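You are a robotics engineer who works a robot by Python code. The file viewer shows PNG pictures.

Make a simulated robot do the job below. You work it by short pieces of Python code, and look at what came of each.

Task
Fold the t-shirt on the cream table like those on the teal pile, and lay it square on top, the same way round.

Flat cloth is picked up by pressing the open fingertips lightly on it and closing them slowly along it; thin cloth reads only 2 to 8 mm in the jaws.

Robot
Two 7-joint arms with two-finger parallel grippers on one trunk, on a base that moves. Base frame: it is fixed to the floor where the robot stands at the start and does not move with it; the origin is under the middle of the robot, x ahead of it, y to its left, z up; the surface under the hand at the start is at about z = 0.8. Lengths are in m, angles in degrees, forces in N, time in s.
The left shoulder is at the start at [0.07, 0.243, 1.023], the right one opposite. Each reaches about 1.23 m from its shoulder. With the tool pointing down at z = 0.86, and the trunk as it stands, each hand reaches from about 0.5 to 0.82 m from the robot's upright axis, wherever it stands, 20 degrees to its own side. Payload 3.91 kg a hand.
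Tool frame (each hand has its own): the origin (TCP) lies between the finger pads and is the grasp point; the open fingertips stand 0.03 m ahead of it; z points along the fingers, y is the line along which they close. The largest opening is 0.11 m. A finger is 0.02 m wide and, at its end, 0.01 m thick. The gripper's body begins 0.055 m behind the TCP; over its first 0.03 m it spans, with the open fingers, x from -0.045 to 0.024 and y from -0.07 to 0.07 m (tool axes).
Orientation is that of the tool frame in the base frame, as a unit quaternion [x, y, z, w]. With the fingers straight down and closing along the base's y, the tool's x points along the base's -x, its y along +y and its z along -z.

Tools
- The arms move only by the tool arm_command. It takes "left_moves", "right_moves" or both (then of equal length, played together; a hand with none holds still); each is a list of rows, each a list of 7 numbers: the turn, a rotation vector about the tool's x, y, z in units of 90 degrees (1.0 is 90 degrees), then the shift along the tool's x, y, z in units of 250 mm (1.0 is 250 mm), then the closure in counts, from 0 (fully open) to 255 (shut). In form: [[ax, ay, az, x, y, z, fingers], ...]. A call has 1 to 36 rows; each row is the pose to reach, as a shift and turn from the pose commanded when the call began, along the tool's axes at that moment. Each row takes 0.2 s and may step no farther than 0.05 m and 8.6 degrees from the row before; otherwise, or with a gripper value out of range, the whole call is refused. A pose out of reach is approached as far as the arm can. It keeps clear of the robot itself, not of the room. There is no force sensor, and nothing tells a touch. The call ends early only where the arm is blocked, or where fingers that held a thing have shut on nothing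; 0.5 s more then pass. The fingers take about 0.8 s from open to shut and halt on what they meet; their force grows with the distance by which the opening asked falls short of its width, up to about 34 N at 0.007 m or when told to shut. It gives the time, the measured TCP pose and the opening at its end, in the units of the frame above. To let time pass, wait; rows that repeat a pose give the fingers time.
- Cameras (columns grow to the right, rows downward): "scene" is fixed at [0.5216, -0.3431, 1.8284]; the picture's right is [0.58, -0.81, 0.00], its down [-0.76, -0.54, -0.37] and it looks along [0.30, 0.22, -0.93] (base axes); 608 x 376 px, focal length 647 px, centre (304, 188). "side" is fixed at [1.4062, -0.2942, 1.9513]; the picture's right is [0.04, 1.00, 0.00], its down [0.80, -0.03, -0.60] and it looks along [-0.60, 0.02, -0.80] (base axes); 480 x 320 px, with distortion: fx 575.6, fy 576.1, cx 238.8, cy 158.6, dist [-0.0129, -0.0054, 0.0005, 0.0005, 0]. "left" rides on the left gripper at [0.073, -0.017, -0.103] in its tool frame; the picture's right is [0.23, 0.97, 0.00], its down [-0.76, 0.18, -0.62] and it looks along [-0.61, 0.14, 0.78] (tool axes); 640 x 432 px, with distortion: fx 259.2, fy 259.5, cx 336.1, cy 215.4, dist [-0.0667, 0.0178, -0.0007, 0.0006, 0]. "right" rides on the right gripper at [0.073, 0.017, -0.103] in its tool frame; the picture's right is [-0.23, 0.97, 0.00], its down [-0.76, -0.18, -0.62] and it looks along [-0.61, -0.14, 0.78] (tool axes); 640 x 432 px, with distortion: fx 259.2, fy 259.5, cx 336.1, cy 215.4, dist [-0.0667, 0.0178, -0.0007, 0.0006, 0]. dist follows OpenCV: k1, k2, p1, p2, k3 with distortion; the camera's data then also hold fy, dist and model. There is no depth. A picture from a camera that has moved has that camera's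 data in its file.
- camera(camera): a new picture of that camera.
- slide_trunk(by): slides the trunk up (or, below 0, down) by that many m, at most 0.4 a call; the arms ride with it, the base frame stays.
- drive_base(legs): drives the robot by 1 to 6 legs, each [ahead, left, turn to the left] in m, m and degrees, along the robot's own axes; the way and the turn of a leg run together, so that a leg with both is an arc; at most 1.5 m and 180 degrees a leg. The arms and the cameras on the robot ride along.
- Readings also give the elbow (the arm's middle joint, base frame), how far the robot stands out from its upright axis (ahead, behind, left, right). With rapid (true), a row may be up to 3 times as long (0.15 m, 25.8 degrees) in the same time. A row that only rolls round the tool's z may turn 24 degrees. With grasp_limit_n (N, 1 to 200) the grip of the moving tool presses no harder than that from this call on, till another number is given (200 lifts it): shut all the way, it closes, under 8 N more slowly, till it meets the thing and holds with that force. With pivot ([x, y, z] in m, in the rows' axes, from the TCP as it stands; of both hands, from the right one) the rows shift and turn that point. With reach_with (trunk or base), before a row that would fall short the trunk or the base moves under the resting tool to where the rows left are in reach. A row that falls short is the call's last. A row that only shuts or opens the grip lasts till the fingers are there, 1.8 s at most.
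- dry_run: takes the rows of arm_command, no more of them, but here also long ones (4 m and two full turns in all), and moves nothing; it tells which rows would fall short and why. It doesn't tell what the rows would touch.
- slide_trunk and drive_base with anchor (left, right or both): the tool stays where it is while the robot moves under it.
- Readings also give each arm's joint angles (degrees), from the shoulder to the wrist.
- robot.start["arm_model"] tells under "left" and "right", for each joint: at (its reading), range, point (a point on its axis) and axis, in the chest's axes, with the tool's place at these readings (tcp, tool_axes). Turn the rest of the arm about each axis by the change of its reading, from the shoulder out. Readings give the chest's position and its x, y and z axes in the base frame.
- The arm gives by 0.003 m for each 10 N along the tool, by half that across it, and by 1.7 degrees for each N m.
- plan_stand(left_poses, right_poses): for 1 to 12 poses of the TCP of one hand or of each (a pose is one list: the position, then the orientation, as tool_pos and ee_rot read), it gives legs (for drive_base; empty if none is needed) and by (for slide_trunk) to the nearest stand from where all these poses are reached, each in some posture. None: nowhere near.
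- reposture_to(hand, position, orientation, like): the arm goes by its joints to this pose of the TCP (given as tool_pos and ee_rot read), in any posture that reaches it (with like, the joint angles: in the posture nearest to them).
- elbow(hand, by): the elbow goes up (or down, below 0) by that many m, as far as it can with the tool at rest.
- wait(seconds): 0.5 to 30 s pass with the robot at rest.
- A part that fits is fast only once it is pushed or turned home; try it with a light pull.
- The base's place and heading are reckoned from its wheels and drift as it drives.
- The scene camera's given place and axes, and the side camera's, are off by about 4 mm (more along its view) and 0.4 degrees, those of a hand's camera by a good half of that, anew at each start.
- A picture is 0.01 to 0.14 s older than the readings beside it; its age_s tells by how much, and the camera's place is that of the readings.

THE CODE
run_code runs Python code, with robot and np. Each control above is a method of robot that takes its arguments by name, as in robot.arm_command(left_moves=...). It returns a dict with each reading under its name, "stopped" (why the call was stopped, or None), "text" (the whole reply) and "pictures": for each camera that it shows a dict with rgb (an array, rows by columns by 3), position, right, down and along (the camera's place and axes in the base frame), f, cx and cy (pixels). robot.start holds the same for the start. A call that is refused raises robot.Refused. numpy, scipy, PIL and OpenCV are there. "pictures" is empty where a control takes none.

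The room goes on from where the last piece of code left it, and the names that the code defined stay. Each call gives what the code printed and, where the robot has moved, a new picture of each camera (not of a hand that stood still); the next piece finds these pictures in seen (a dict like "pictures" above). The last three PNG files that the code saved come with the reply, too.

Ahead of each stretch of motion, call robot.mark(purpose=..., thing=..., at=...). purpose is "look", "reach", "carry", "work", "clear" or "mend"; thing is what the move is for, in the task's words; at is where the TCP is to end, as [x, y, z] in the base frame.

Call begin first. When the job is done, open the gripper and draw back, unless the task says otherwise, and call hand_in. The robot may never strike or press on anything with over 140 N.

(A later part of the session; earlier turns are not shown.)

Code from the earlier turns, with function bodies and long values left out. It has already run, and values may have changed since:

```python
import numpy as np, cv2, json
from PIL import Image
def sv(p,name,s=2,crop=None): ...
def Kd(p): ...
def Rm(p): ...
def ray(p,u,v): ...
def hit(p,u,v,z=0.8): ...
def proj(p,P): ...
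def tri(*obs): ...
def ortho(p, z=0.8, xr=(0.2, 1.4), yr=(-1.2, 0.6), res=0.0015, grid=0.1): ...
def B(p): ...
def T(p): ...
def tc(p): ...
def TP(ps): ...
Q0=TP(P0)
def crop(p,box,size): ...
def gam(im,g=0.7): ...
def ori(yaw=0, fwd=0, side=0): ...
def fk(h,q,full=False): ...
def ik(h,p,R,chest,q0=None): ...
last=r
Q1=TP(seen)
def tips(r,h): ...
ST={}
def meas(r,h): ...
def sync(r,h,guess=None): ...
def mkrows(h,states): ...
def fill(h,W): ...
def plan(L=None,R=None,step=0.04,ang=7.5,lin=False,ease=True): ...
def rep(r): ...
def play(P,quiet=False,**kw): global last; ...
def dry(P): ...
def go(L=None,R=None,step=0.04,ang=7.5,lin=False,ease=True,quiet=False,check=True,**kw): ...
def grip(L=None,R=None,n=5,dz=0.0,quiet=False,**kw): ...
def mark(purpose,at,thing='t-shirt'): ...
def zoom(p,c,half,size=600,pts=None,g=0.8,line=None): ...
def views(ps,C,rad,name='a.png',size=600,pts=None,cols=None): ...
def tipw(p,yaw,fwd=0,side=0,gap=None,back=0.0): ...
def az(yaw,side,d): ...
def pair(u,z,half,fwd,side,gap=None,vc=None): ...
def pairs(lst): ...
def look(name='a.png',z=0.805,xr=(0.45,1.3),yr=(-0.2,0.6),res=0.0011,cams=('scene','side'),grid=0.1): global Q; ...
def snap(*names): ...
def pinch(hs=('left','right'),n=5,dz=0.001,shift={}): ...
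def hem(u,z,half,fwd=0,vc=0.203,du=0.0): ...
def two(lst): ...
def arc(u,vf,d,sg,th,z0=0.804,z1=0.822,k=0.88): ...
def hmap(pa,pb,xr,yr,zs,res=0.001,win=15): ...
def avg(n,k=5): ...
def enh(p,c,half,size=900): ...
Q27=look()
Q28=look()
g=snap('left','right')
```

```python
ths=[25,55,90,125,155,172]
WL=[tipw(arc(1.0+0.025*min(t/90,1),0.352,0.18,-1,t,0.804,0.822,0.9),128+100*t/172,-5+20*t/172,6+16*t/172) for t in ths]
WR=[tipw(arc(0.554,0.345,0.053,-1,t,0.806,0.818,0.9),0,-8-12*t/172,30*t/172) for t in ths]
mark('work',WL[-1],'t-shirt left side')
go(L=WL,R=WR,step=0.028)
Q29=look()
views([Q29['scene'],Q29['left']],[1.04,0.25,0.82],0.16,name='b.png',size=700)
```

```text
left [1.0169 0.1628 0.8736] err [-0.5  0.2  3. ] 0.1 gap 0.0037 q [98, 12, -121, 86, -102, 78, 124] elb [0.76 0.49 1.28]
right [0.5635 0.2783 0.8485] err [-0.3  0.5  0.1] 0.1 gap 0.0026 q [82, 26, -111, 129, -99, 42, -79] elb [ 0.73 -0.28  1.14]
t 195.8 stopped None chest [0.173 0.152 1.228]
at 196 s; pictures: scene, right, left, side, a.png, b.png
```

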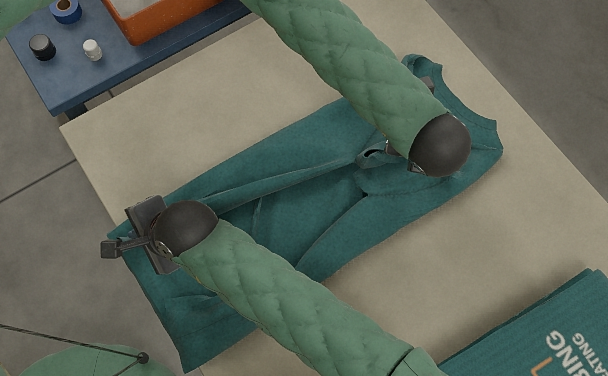

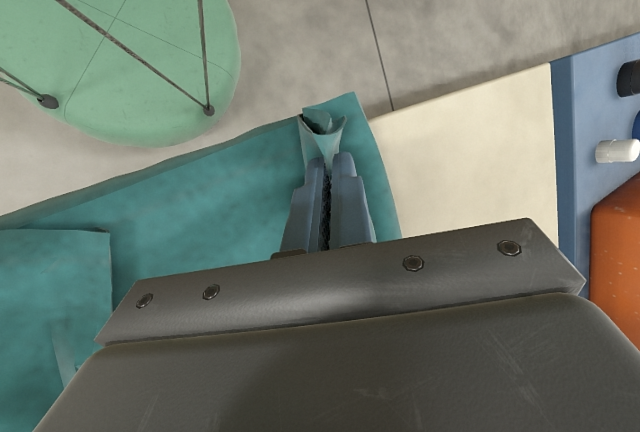

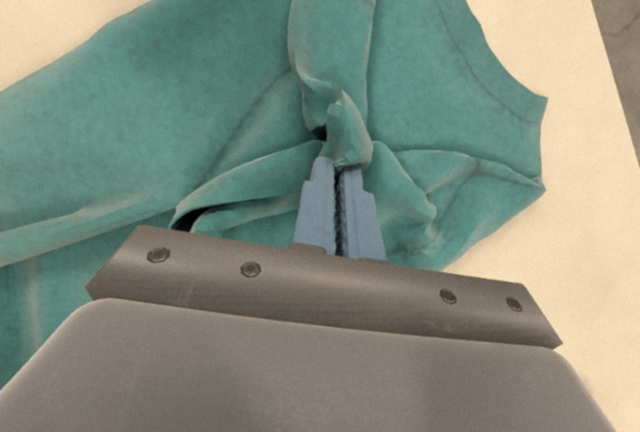

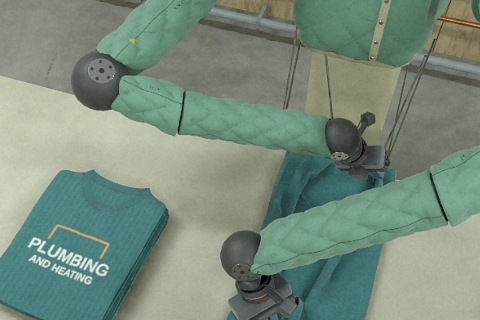

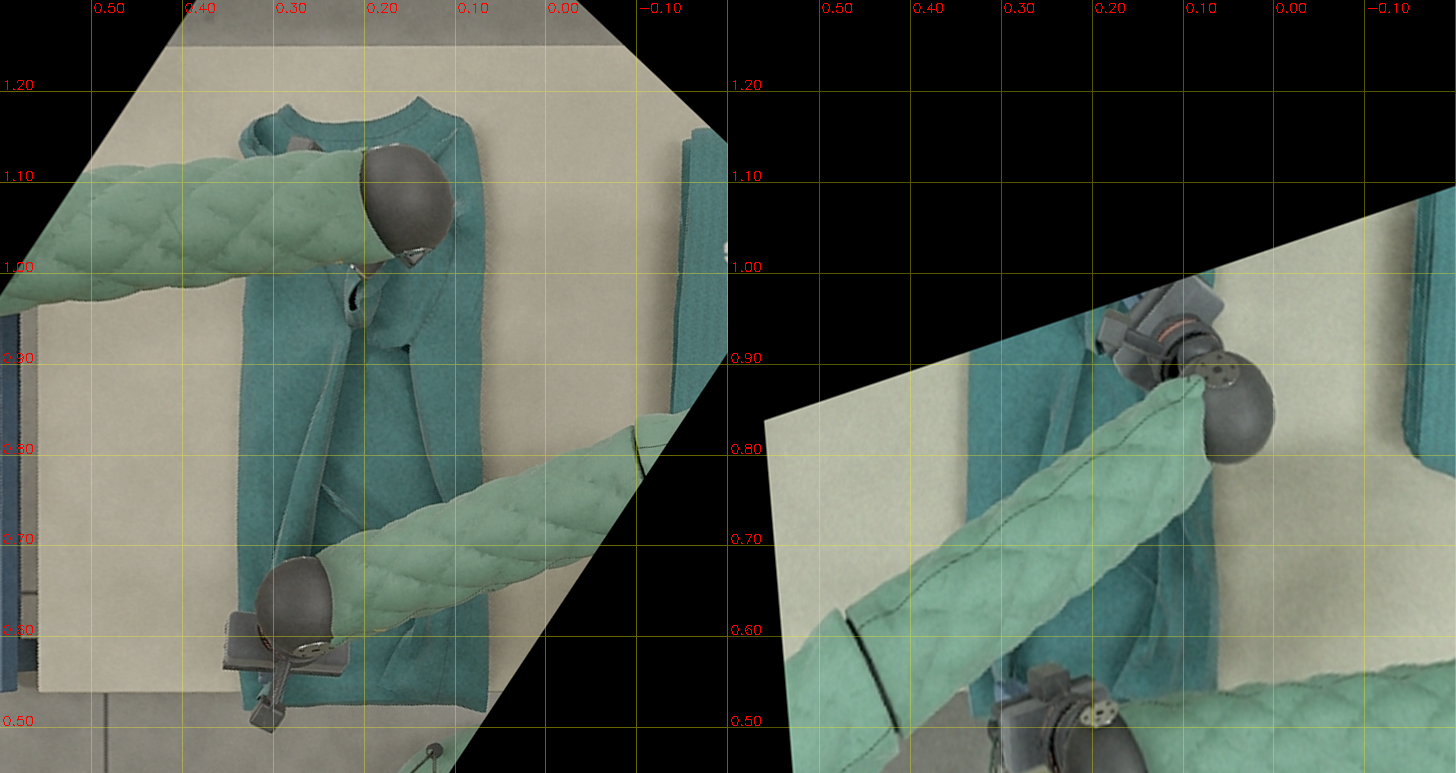

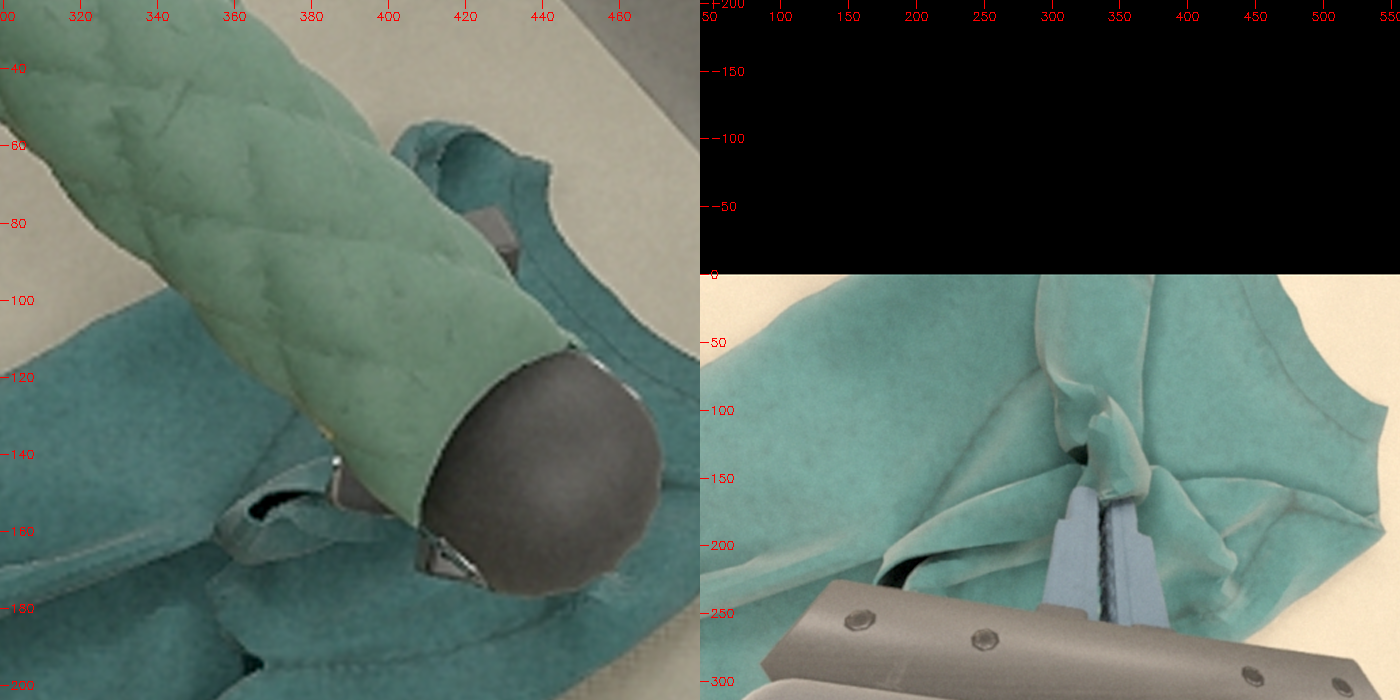

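```python
go(L=[tipw([1.02,0.152,0.83],228,15,25)],R=[tipw([0.554,0.292,0.815],0,-20,32)],step=0.015,quiet=True)
mark('clear',ST['left'],'t-shirt left side')
go(L=[tipw([1.018,0.148,0.833],228,15,25,0.03)],R=[tipw([0.554,0.282,0.82],0,-20,32,0.026)],step=0.01,quiet=True)
mark('reach',tipw([1.14,0.31,0.803],90),'t-shirt shoulders')
go(L=[tipw([1.0,0.125,0.87],222,13,22,0.034),tipw([1.05,0.25,0.95],170,5,8,0.04),tipw([1.12,0.36,0.95],110,0,-8,0.045)],
   R=[tipw([0.556,0.245,0.86],0,-20,26,0.034),tipw([0.62,0.13,0.93],-20,-14,14,0.04),tipw([0.72,0.0,0.96],-45,-5,8,0.045)],step=0.035,ang=8.3)
Q30=look()
views([Q30['scene'],Q30['left'],Q30['right']],[1.04,0.22,0.82],0.16,name='b.png',size=620)
```

```text
left [1.1194 0.3653 0.9827] err [-0.6  1.2  3. ] 0.3 gap 0.0458 q [95, 32, -104, 72, -77, 75, -34] elb [0.69 0.67 1.26]
right [ 0.7216 -0.003   0.9909] err [-1.   1.2  1.3] 0.0 gap 0.0433 q [108, 52, -116, 131, -83, 68, -60] elb [ 0.59 -0.49  1.32]
t 202.5 stopped None chest [0.172 0.152 1.227]
at 203 s; pictures: scene, right, left, side, a.png, b.png
```

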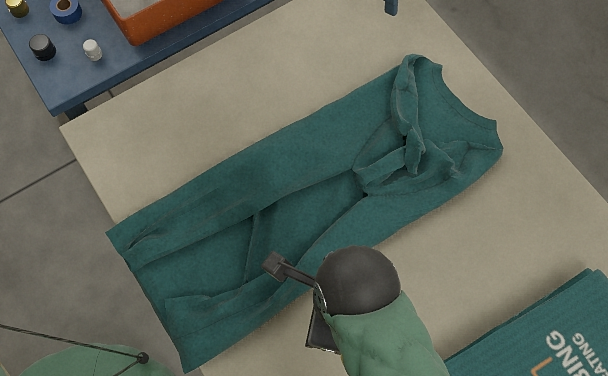

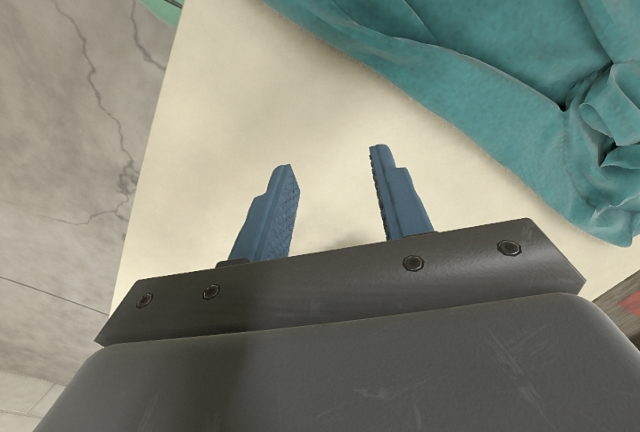

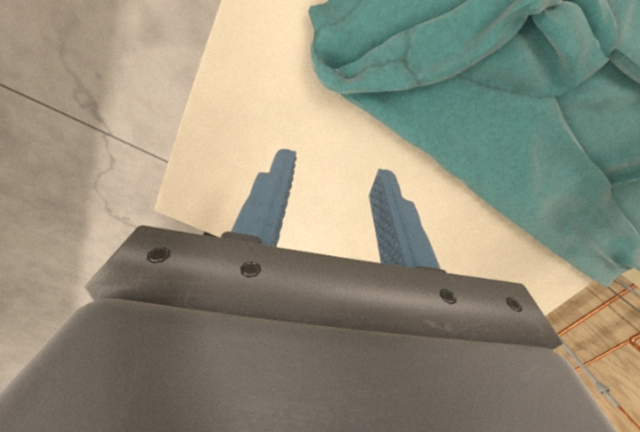

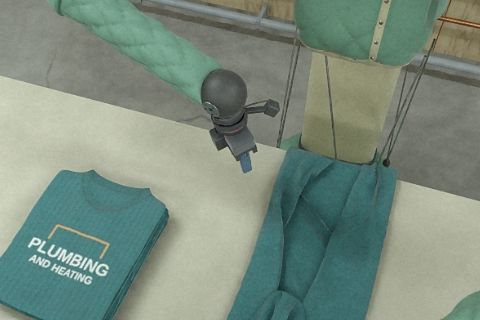

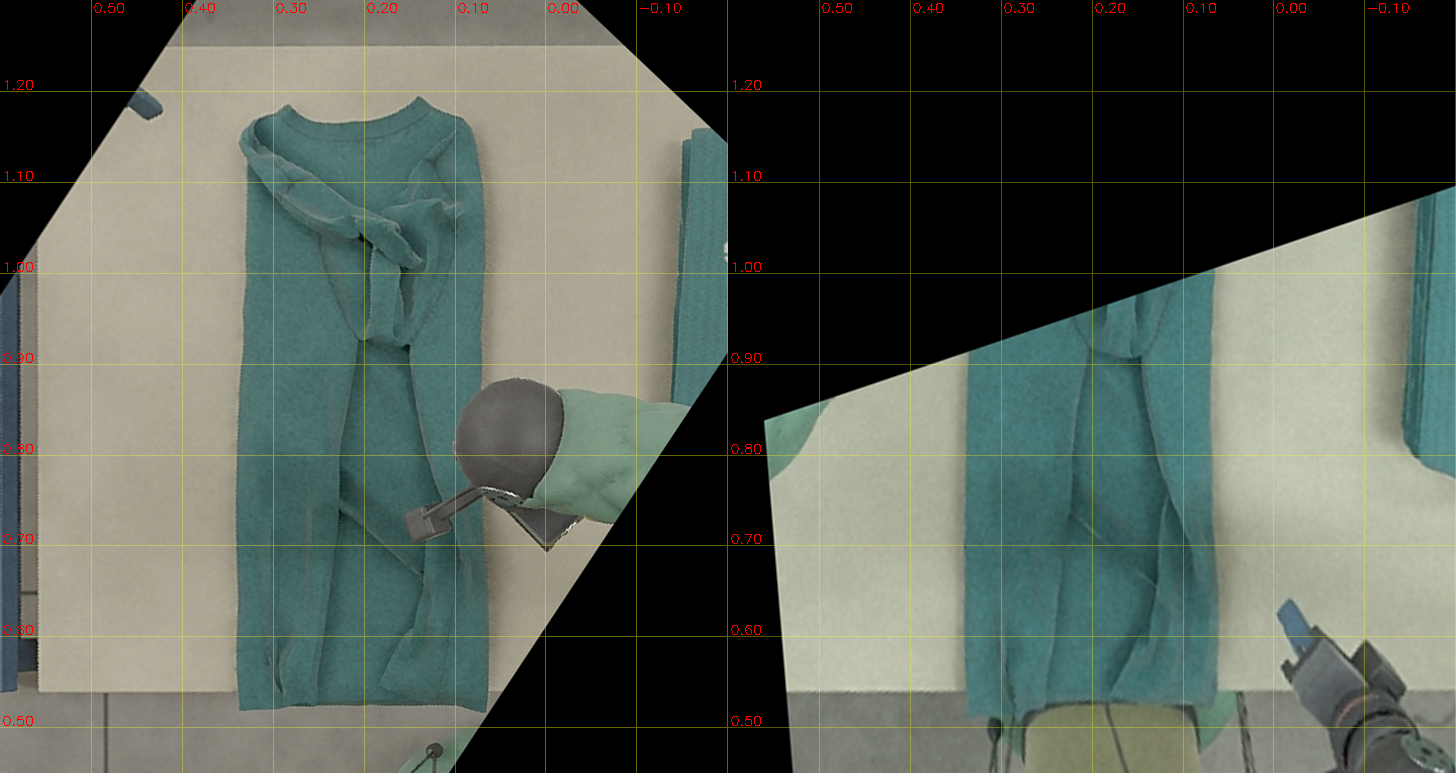

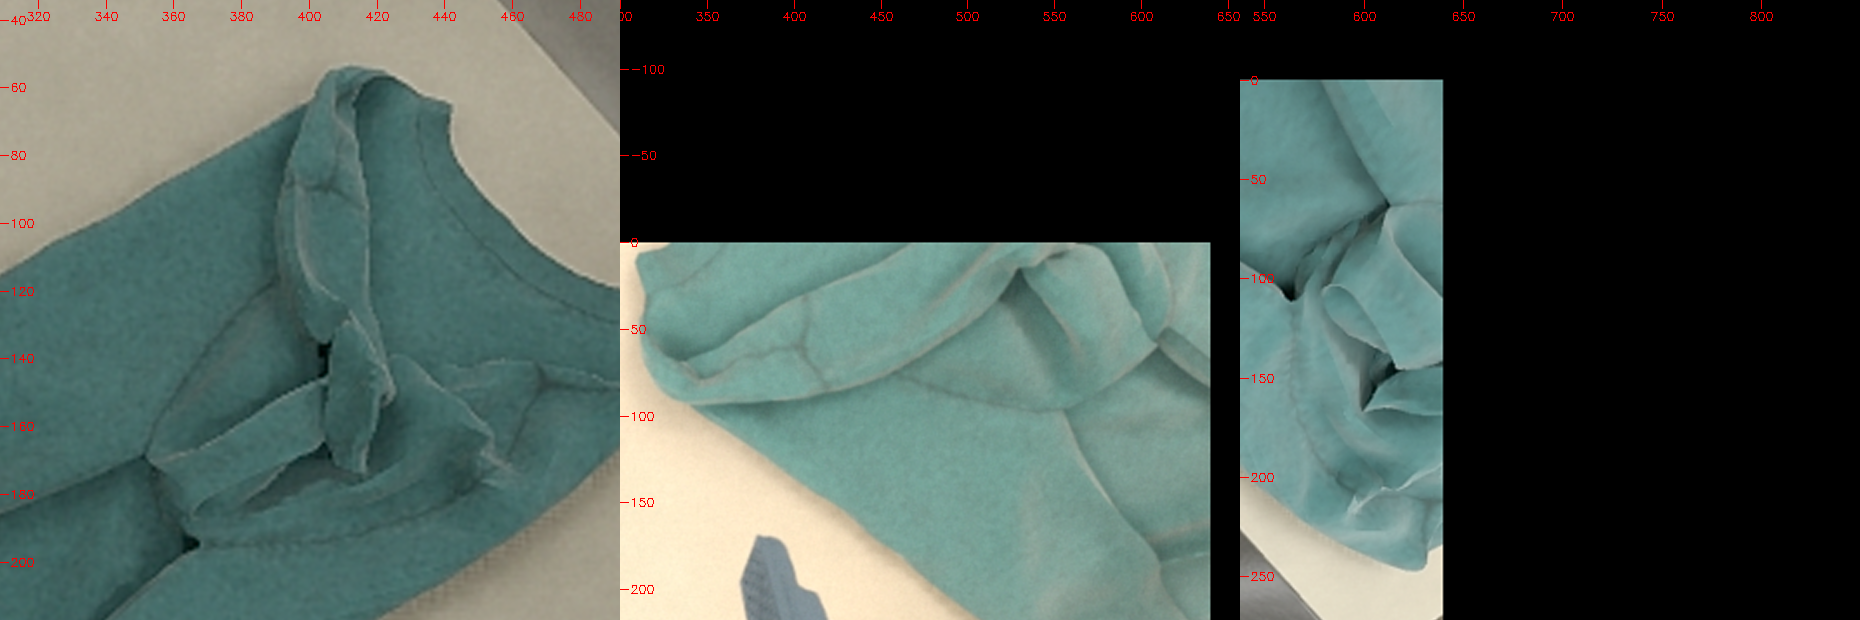

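```python
H,Cc=hmap(Q30['scene'],Q30['left'],(0.88,1.2),(0.14,0.36),np.arange(0.80,0.87,0.002))
print(np.where(Cc>0.55,((H-0.8)*1000).round(),-1)[::15,::15].astype(int))
for s,l in[((404,90),(406,60)),((416,96),(406,31)),((393,88),(420,84)),((408,68),(345,72)),((404,140),(531,15)),((351,169),(610,58))]: print(s,tri((Q30['scene'],*s),(Q30['left'],*l)))
print(tri((Q30['scene'],405,168),(Q30['right'],617,145)),tri((Q30['scene'],416,174),(Q30['right'],600,167)))
H,Cc=hmap(Q30['scene'],Q30['side'],(0.5,0.96),(0.05,0.36),np.arange(0.795,0.87,0.002))
print(np.where(Cc>0.55,((H-0.8)*1000).round(),-1)[::25,::15].astype(int))
views([Q30['scene'],Q30['side'],Q30['right']],[0.72,0.15,0.81],0.2,name='b.png',size=620)
```

```text
[[-1 -1  0 -1 -1 -1 -1 -1 -1 -1 -1 -1 -1 -1 -1]
 [-1  0  8 10 -1 -1 -1 -1 -1 -1 -1 -1 -1 -1 -1]
 [ 0  0 12 12 -1 -1 -1 -1 -1 -1 -1 -1 -1 -1 -1]
 [-1 14 14 14 12 -1 -1 -1 -1 -1 -1 -1 -1 -1 -1]
 [ 0 14 14 18 22 -1 -1 -1 -1 -1 -1 -1 -1 -1 -1]
 [ 8  0 -1 -1 24 22 -1 -1 -1 -1 -1 -1 -1 -1 -1]
 [ 0  0  0 -1 -1 22 22 -1 -1 -1 -1 -1 -1 -1 -1]
 [ 0  0  0 24 32 24 24 -1 -1 -1 -1 -1 -1 -1 -1]
 [ 0  0  0 -1 42 38 -1 -1 -1 -1 -1 -1 -1 -1 -1]
 [ 0  0  0 -1 36 38 36 40 -1 -1 -1 58 -1 -1 -1]
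 [ 0  0  0  2 -1 36 36 36 44 -1 -1 -1 -1 -1 -1]
 [ 0  0  0  0 -1 30 32 34 -1 -1 -1 -1 -1 -1 -1]
 [ 0  0  0  2 -1  8 -1 -1 -1 -1 -1 -1 -1 -1 -1]
 [ 0  0  2  0 -1 -1 -1  6 -1 32 30 -1 -1 -1 -1]
 [ 2  2  2  4 -1 -1  8  8  4  4 26 30 -1 30 -1]
 [ 0  0  2  4 -1 -1 -1  8 10  8 24 68 30 -1 -1]
 [ 0  0  2  0 -1 10 -1 -1 12 12 22 24 28 -1 60]
 [ 0  0  2  8 12 -1 -1 -1 16 16 22 -1 -1 -1 22]
 [ 0  2  4  4 -1 -1 12 -1 14 16 14 -1 -1 54 54]
 [ 0  0  2  4 -1 -1 14 -1 -1 14 12 -1 -1 -1 22]
 [ 0  0  2  4 -1 -1 -1 -1 -1 14 12 12 -1 -1 -1]
 [ 0  2  4  2 -1 -1 -1 -1 34 -1 10 10 10 10 12]]
(404, 90) (array([1.0871, 0.2725, 0.8229]), [0.0, 0.0])
(416, 96) (array([1.1006, 0.2533, 0.8165]), [0.0001, 0.0001])
(393, 88) (array([1.067 , 0.2819, 0.8356]), [0.0007, 0.0007])
(408, 68) (array([1.128 , 0.3115, 0.8083]), [0.0002, 0.0002])
(404, 140) (array([1.0214, 0.188 , 0.838 ]), [0.0003, 0.0003])
(351, 169) (array([0.9222, 0.1788, 0.8449]), [0.0158, 0.0158])
(array([0.9965, 0.1533, 0.8237]), [0.0038, 0.0038]) (array([1.0065, 0.1315, 0.8217]), [0.0007, 0.0007])
[[-1 -1 -1 -1 -1 -1 -1 -1 -1 47 69 27 31 19 19 21 21 -1 13 11 11]
 [-1 -1 -1 -1 -1 -1 -1 -1 -1 49 -1 -1 27 31 25 23 -1 -1 15 11 11]
 [-1 -1 -1 -1 -1 -1 -1 -1 -1 15 13 17 25 23 21 21 19 -1 11  9  9]
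 [-1 -1  5 -1 -1 -1 17 -1 13 13 11  9 11  9 17 17 21 -1  7  9 11]
 [-3  3  5 -1 -1 -1 -1 11 -1 11 11  7  5  7 13 17 23 -1 -1 -1 -1]
 [ 1  5  5 -1 -1 19 -1 -1 -1 13 13  3  3  5 15 19 25 -1 -1 41 39]
 [ 3  7  7 -1 -1 17 -1 13 17 17 17 -1  3  5  7 19 21 -1 -1 47 47]
 [ 3  7  7 -1 -1 -1 -1 17 17 21 21 19 -1  5  3 15 31 35 -1 -1 -1]
 [ 1  9  9 15 19 -1 -1 -1 17 17 17 15 -1  5  5  5 41 43 -1 -1 -1]
 [ 3  7  7 -1 -1 -1 -1 17 11 11 17 27 -1 -1 -1 -1 -1 -1 -1 -1 -1]
 [ 3  5  5 -1 17  9 -1 -1 -1  5 -1 23 -1 -1 -1 69 -1 23 31 11 13]
 [ 1  3  5 15 13 11 -1 -1  5  5  7  7 -1 -1 -1 21 21 19 21 21 11]
 [ 1  1  3 -1 -1 -1 -1 -1  7  7  7  7  5 25 19 19 21 59 21 17 13]
 [-3 -1  1 -1 -1 29 -1 13 11  9  7  7  7  7 19 21 -5 33 -1 -1 13]
 [-1  1  1 -1 -1 -1 17 17 11 11  7 -1  9 11 -1 27 -1 37 -1 11 11]
 [ 1  5  5 -1 -1 13 23 11 13  9  7  7 19 19 21 29 -1 -1 -1  5  7]
 [ 3  5  7 69 15 21 21  9  9  7  7  9 19 19 -1 -1 -1 -1 -1  7  7]
 [ 5  5 -1 -1 -1 -1 -1 -1  9  7  5  7 -1 -1 -1 -1 -1 -1 -1 -1 -1]
 [-1 -1 -1 -1 -1 -1 -1 -1 11  7  5 -1 -1  3  5 -1 -1 -1 -1 -1 -1]]
at 203 s; pictures: b.png
```

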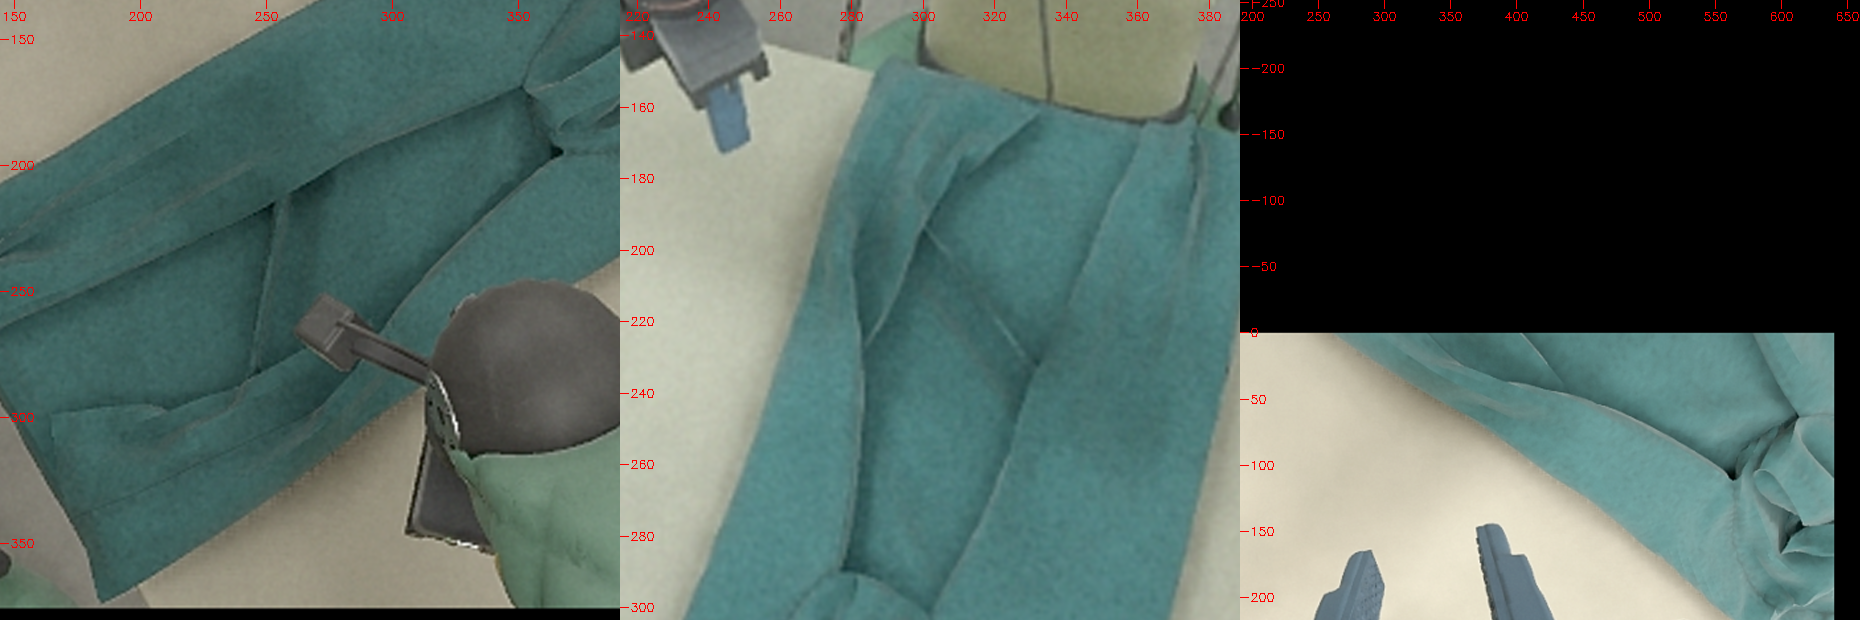

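```python
for sp in[(281,205),(282,220),(283,235)]:
    best=min(((tri((Q30['side'],*sp),(Q30['right'],x,np.interp(x,[380,400,420,440,460,480,500],[36,39,42,45,51,60,71]))),x) for x in range(380,500,3)),key=lambda a:a[0][1][0]);print(sp,best)
mark('reach',tipw([1.087,0.27,0.812],135),'t-shirt flaps')
go(L=[tipw([1.09,0.28,0.87],128,0,0,0.034),tipw([1.088,0.269,0.8075],130,0,0,0.034)],
   R=[tipw([0.745,0.095,0.885],-8,0,0,0.045),tipw([0.75,0.108,0.824],0,0,0,0.045)],step=0.028)
g=snap('left','right')
pinch(dz=0)
g2=snap('left','right')
Image.fromarray(np.vstack([np.hstack([zoom(x['left'],(335,130),110,550),zoom(x['right'],(335,130),110,550)]) for x in(g,g2)])).save('a.png')
```

```text
(281, 205) ((array([0.7458, 0.103 , 0.8749]), [0.0001, 0.0001]), 437)
(282, 220) ((array([0.7742, 0.1146, 0.8621]), [0.0, 0.0]), 467)
(283, 235) ((array([0.7953, 0.1247, 0.8369]), [0.0002, 0.0002]), 479)
left [1.0874 0.2696 0.8403] err [-0.6  0.6  2.8] 0.2 gap 0.0348 q [89, 24, -110, 73, -85, 70, -2] elb [0.73 0.59 1.21]
right [0.7485 0.1092 0.8548] err [-1.5  1.2  0.8] 0.1 gap 0.0433 q [98, 32, -120, 122, -100, 64, -88] elb [ 0.71 -0.34  1.27]
t 205.4 stopped None chest [0.174 0.152 1.227]
left [1.0881 0.2702 0.8404] err [0.1 1.2 2.9] 0.1 gap 0.0022 q [90, 24, -111, 73, -84, 69, -2] elb [0.73 0.59 1.21]
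right [0.7487 0.1092 0.8552] err [-1.3  1.2  1.2] 0.2 gap 0.0022 q [98, 32, -120, 122, -99, 64, -89] elb [ 0.71 -0.34  1.27]
t 207.4 stopped None chest [0.173 0.152 1.226]
at 208 s; pictures: scene, right, left, side, a.png
```

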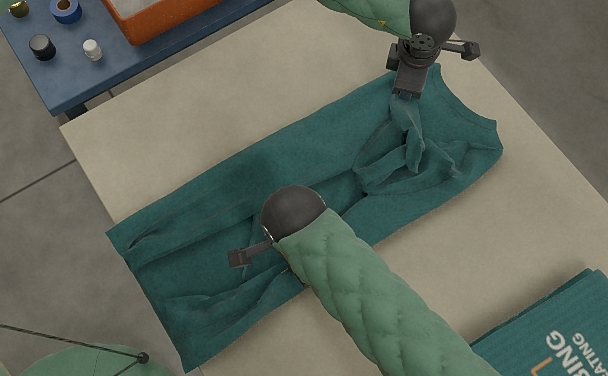

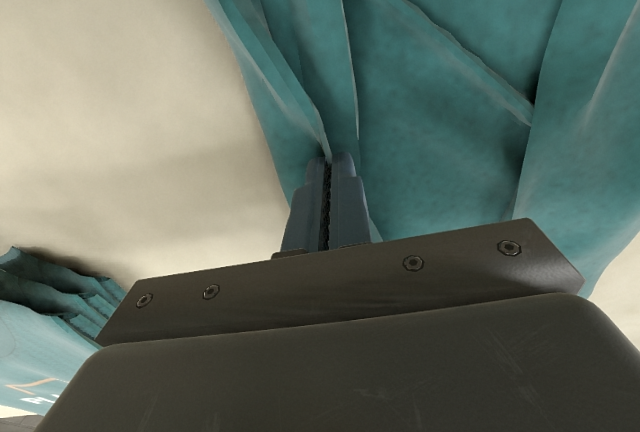

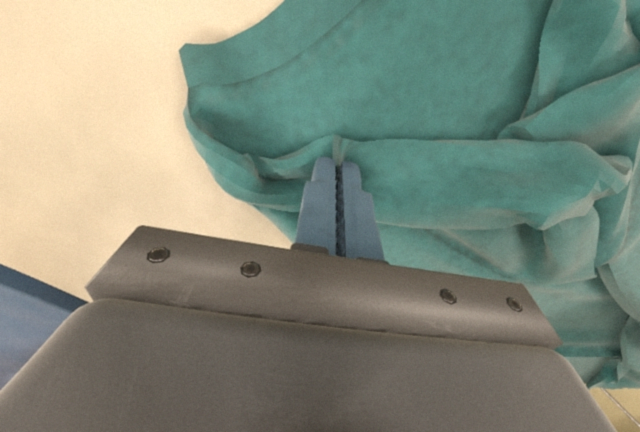

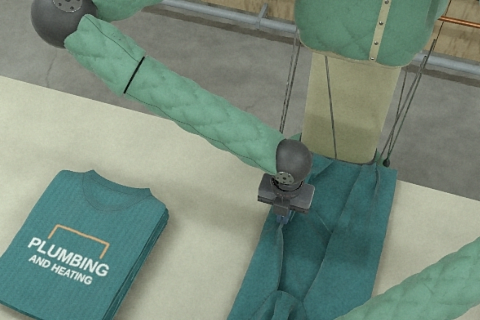

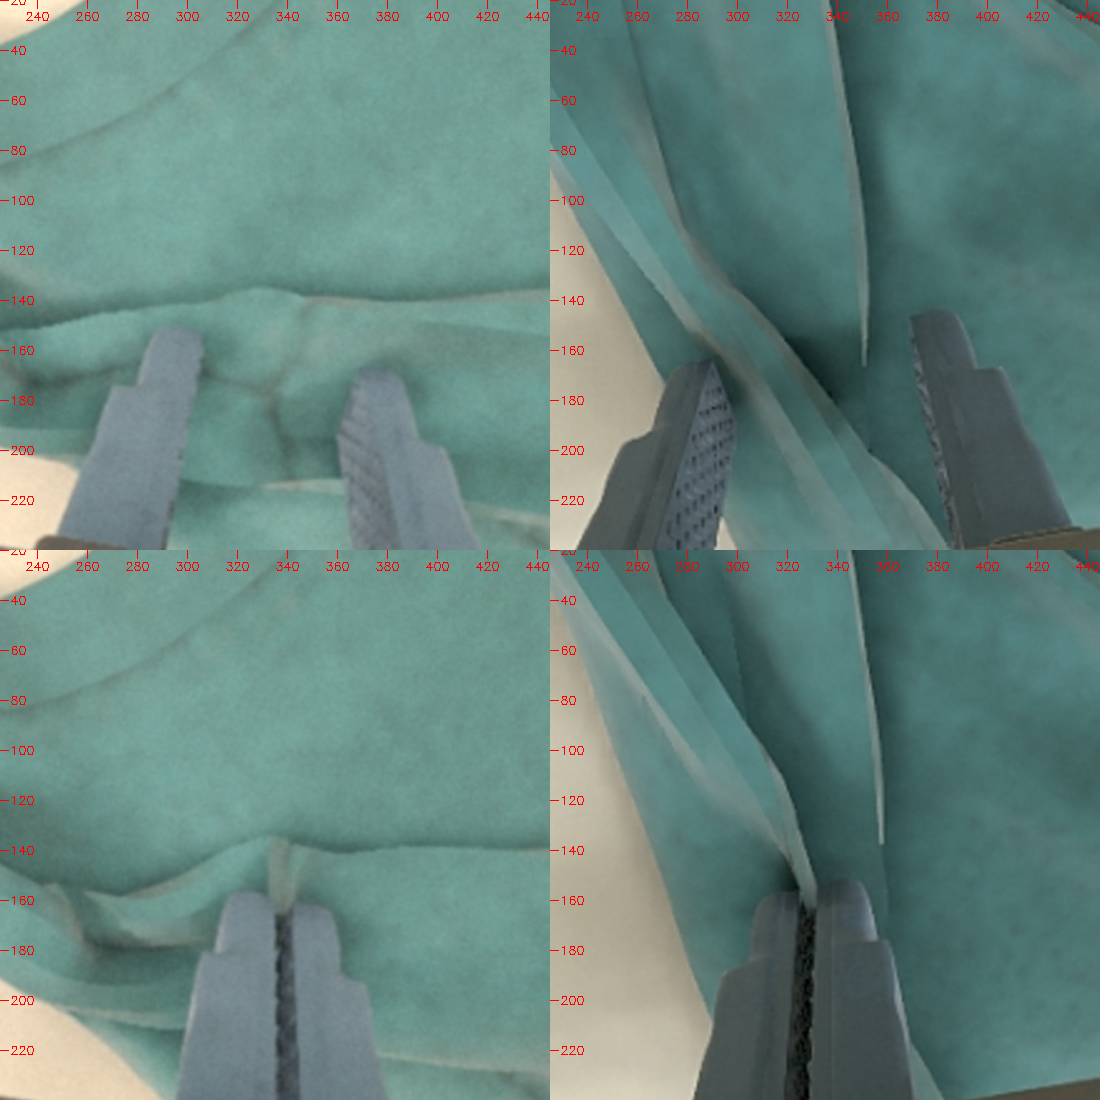

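```python
mark('work',tipw([1.13,0.258,0.814],125),'t-shirt flaps')
go(L=[tipw([1.105,0.264,0.835],127),tipw([1.13,0.258,0.814],122)],R=[tipw([0.75,0.12,0.828],0,0,-12),tipw([0.75,0.133,0.817],0,0,-25)],step=0.018,quiet=True)
g=snap()
mark('clear',ST['left'],'t-shirt flaps')
go(L=[tipw([1.13,0.258,0.812],122,0,0,0.03)],R=[tipw([0.75,0.145,0.822],0,0,-25,0.028)],step=0.01,quiet=True)
mark('reach',tipw([1.14,0.31,0.803],90),'t-shirt shoulders')
go(L=[tipw([1.13,0.262,0.85],120,0,0,0.034),tipw([1.13,0.30,0.885],105,0,-5,0.04),tipw([1.135,0.335,0.89],90,0,-10,0.045)],
   R=[tipw([0.755,0.16,0.865],-5,0,-20,0.034),tipw([0.93,0.07,0.92],-45,0,-3,0.04),tipw([1.135,0.065,0.89],-90,0,10,0.045)],step=0.038,ang=8.3)
Q31=look()
Image.fromarray(np.hstack([ortho(Q31['left'],z=0.81,xr=(1.0,1.25),yr=(0.2,0.45),res=0.00035,grid=0.05),ortho(Q31['right'],z=0.81,xr=(1.0,1.25),yr=(-0.05,0.2),res=0.00035,grid=0.05)])).save('b.png')
```

```text
left [1.1339 0.3409 0.9227] err [-1.1  0.7  3.2] 0.3 gap 0.0451 q [90, 30, -102, 69, -78, 72, -55] elb [0.71 0.64 1.22]
right [1.1342 0.0598 0.9216] err [-0.8  0.   2.1] 0.1 gap 0.0449 q [94, 25, -110, 69, -72, 67, -50] elb [ 0.74 -0.28  1.25]
t 215.4 stopped None chest [0.175 0.153 1.228]
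at 215 s; pictures: scene, right, left, side, a.png, b.png
```

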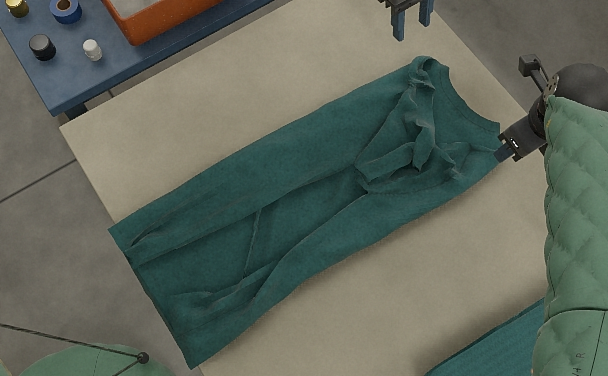

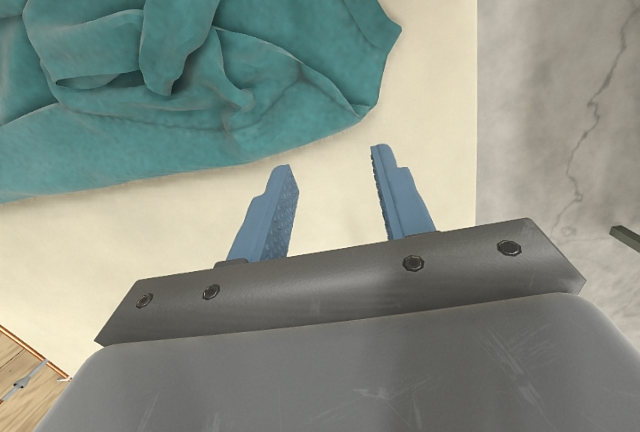

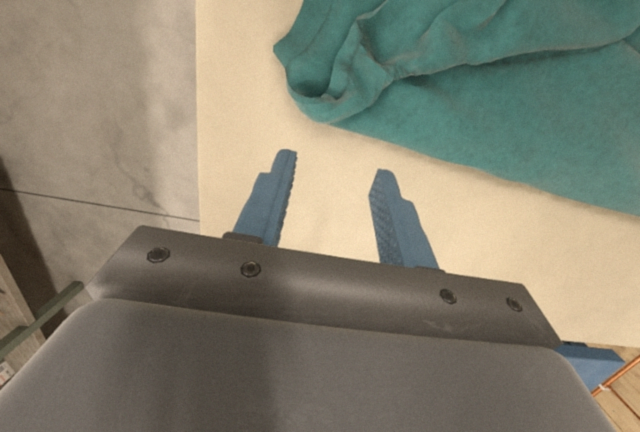

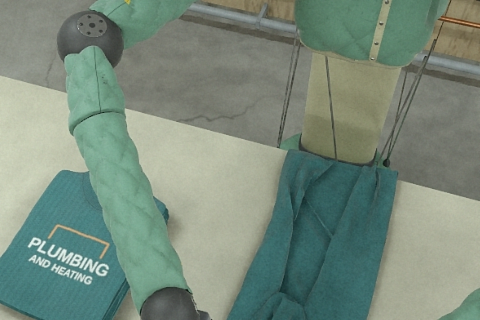

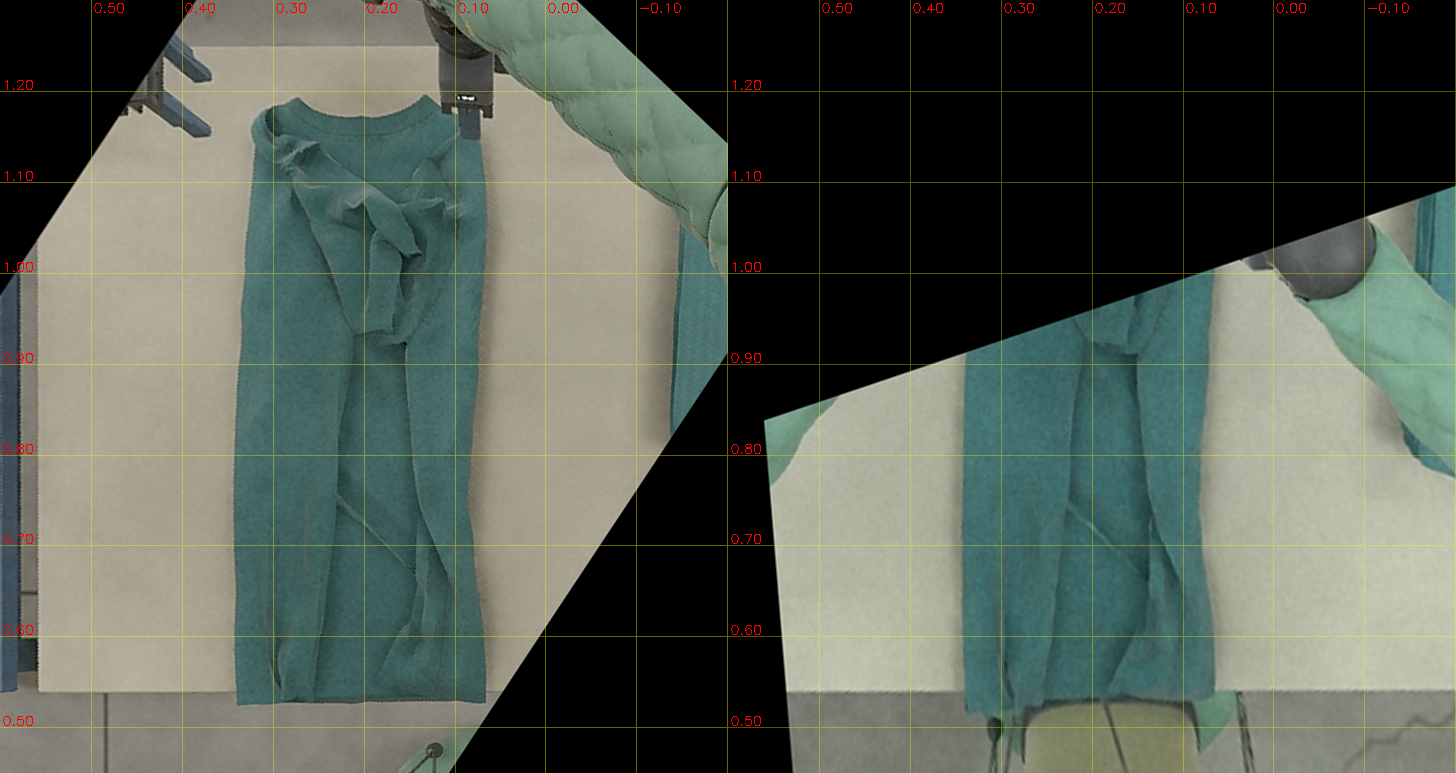

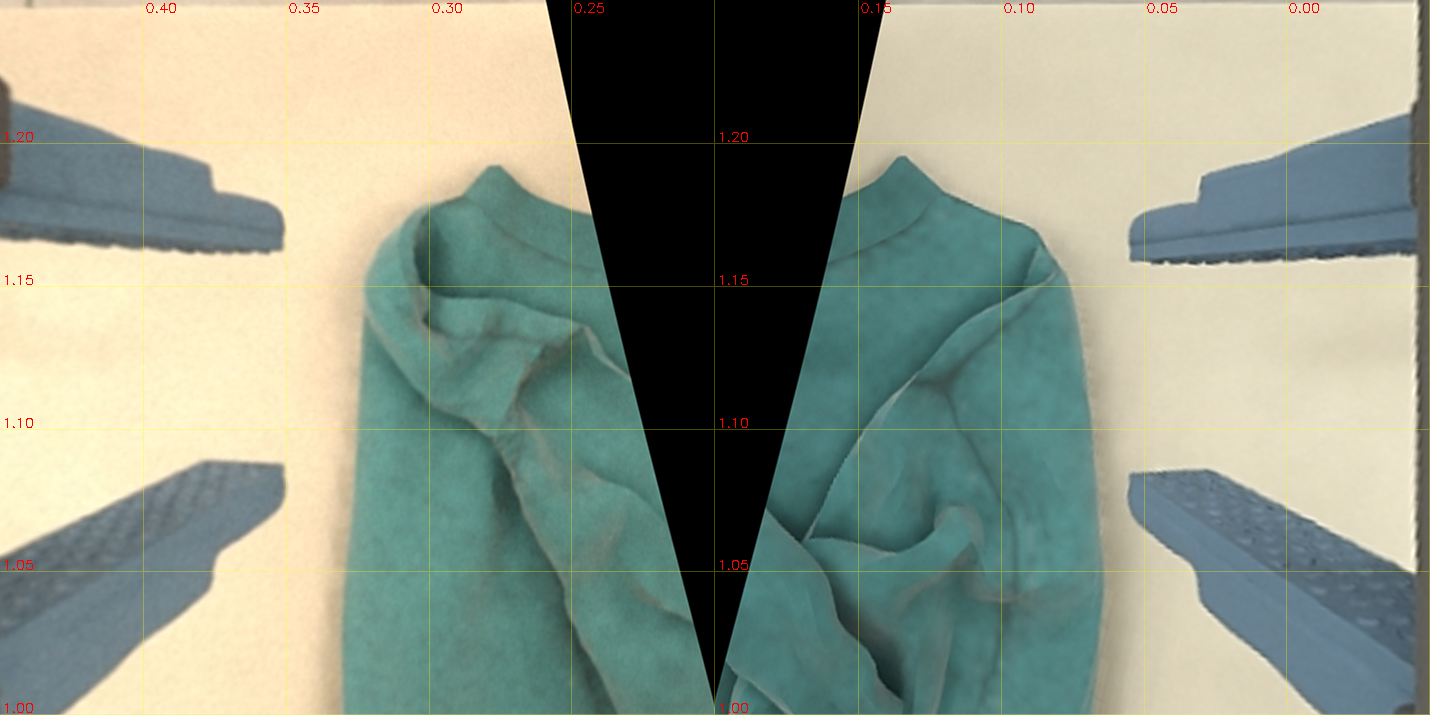

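```python
def pr(u,z,vl,vr,fwd,side=12,gap=None,du=0.0): return tipw([u+du,vl,z],90,fwd,-side,gap),tipw([u-du,vr,z],-90,fwd,side,gap)
mark('reach',pr(0.56,0.804,0.302,0.108,0)[0],'t-shirt hem corners')
last=robot.slide_trunk(by=0.07)
for h in('left','right'): sync(last,h)
rep(last)
W=two([pr(0.80,0.925,0.315,0.095,0,12,0.04),pr(0.60,0.865,0.303,0.108,-4,12,0.04),pr(0.562,0.842,0.302,0.108,-2,12,0.04)])
go(**W)
Q32=snap()
Image.fromarray(np.hstack([ortho(Q32['left'],z=0.806,xr=(0.46,0.68),yr=(0.2,0.45),res=0.00035,grid=0.05),ortho(Q32['right'],z=0.806,xr=(0.46,0.68),yr=(-0.05,0.2),res=0.00035,grid=0.05)])).save('b.png')
```

```text
left [1.1347 0.3413 0.9912] err [0. 0. 0.] 0.0 gap 0.0451 q [90, 30, -102, 68, -77, 72, -55] elb [0.71 0.64 1.29]
right [1.1344 0.0609 0.9908] err [0. 0. 0.] 0.0 gap 0.0449 q [94, 25, -110, 69, -72, 67, -50] elb [ 0.74 -0.28  1.32]
t 216.8 stopped None chest [0.176 0.153 1.296]
left [0.5633 0.3074 0.8717] err [ 0.2 -0.9  0.4] 0.2 gap 0.0389 q [80, 54, -118, 142, -122, 61, 2] elb [0.55 0.82 1.22]
right [0.5628 0.1022 0.8713] err [-0.3  0.4 -0. ] 0.2 gap 0.0418 q [88, 37, -125, 140, -124, 57, 22] elb [ 0.69 -0.38  1.26]
t 220.7 stopped None chest [0.17  0.154 1.298]
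at 221 s; pictures: scene, right, left, side, b.png
```

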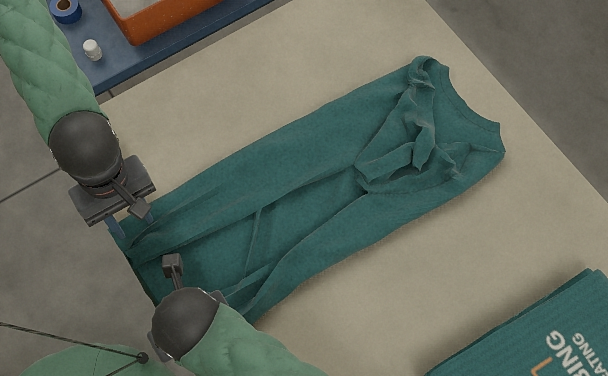

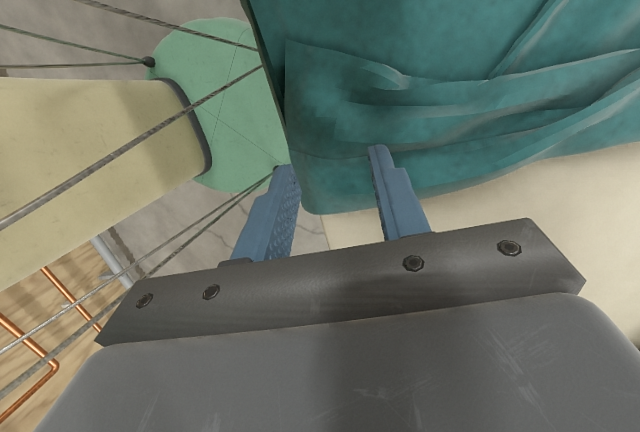

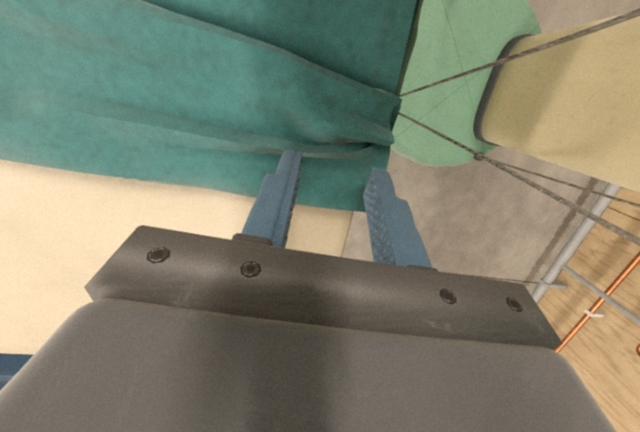

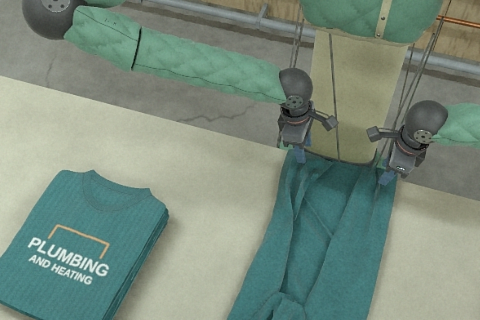

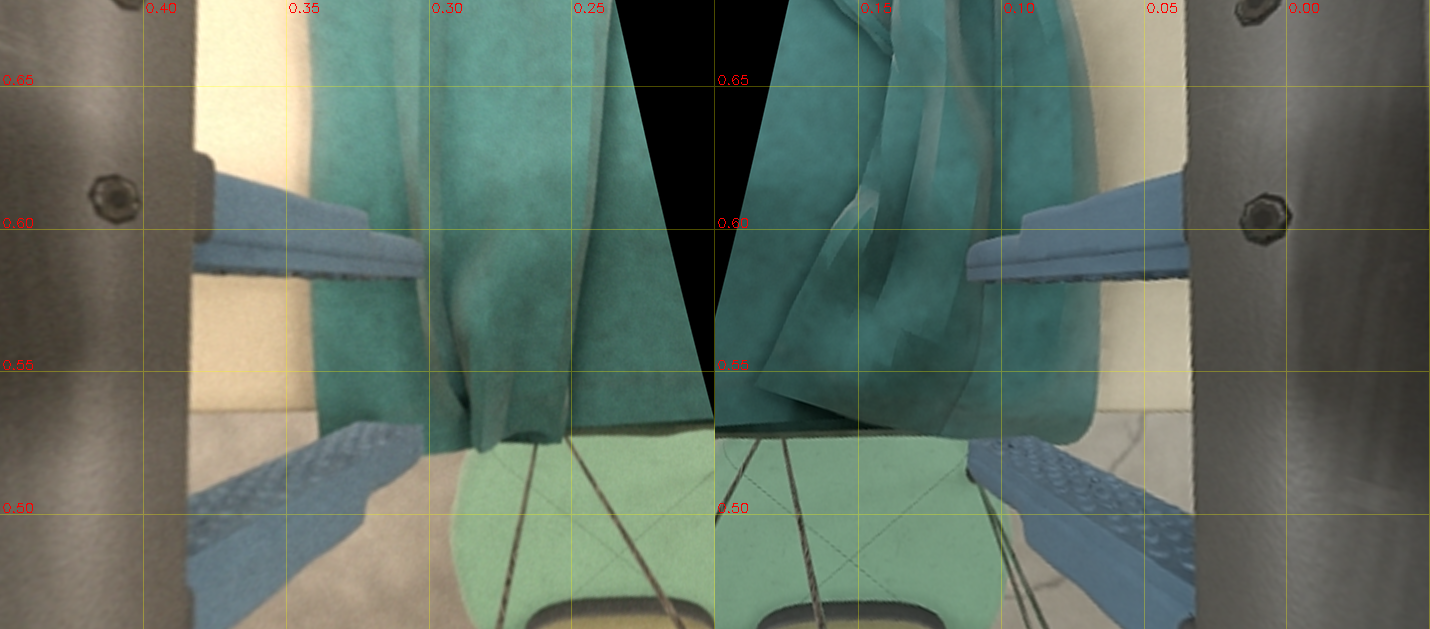

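```python
go(**two([pr(0.5625,0.8045,0.308,0.106,0,9,0.04)]),step=0.015)
pinch(shift={'left':[0.016,0],'right':[0.016,0]},dz=0)
g=snap('left','right')
Image.fromarray(np.hstack([zoom(g['left'],(335,140),100,700),zoom(g['right'],(335,140),100,700,g=0.65)])).save('a.png')
```

```text
left [0.5625 0.3121 0.8358] err [ 0.  -0.6  1.7] 0.5 gap 0.0389 q [77, 52, -119, 140, -128, 64, 5] elb [0.56 0.81 1.2 ]
right [0.5625 0.1018 0.8359] err [-0.   0.5  1.8] 0.3 gap 0.0389 q [85, 34, -127, 137, -128, 60, 24] elb [ 0.7  -0.36  1.23]
t 222.2 stopped None chest [0.169 0.154 1.297]
left [0.5778 0.3124 0.8354] err [-0.7 -0.3  1.3] 0.4 gap 0.0026 q [78, 52, -119, 138, -126, 63, 4] elb [0.56 0.81 1.21]
right [0.5779 0.1018 0.836 ] err [-0.6  0.5  1.9] 0.2 gap 0.0026 q [86, 35, -126, 136, -126, 59, 22] elb [ 0.7  -0.36  1.24]
t 224.0 stopped None chest [0.169 0.153 1.297]
at 224 s; pictures: scene, right, left, side, a.png
```

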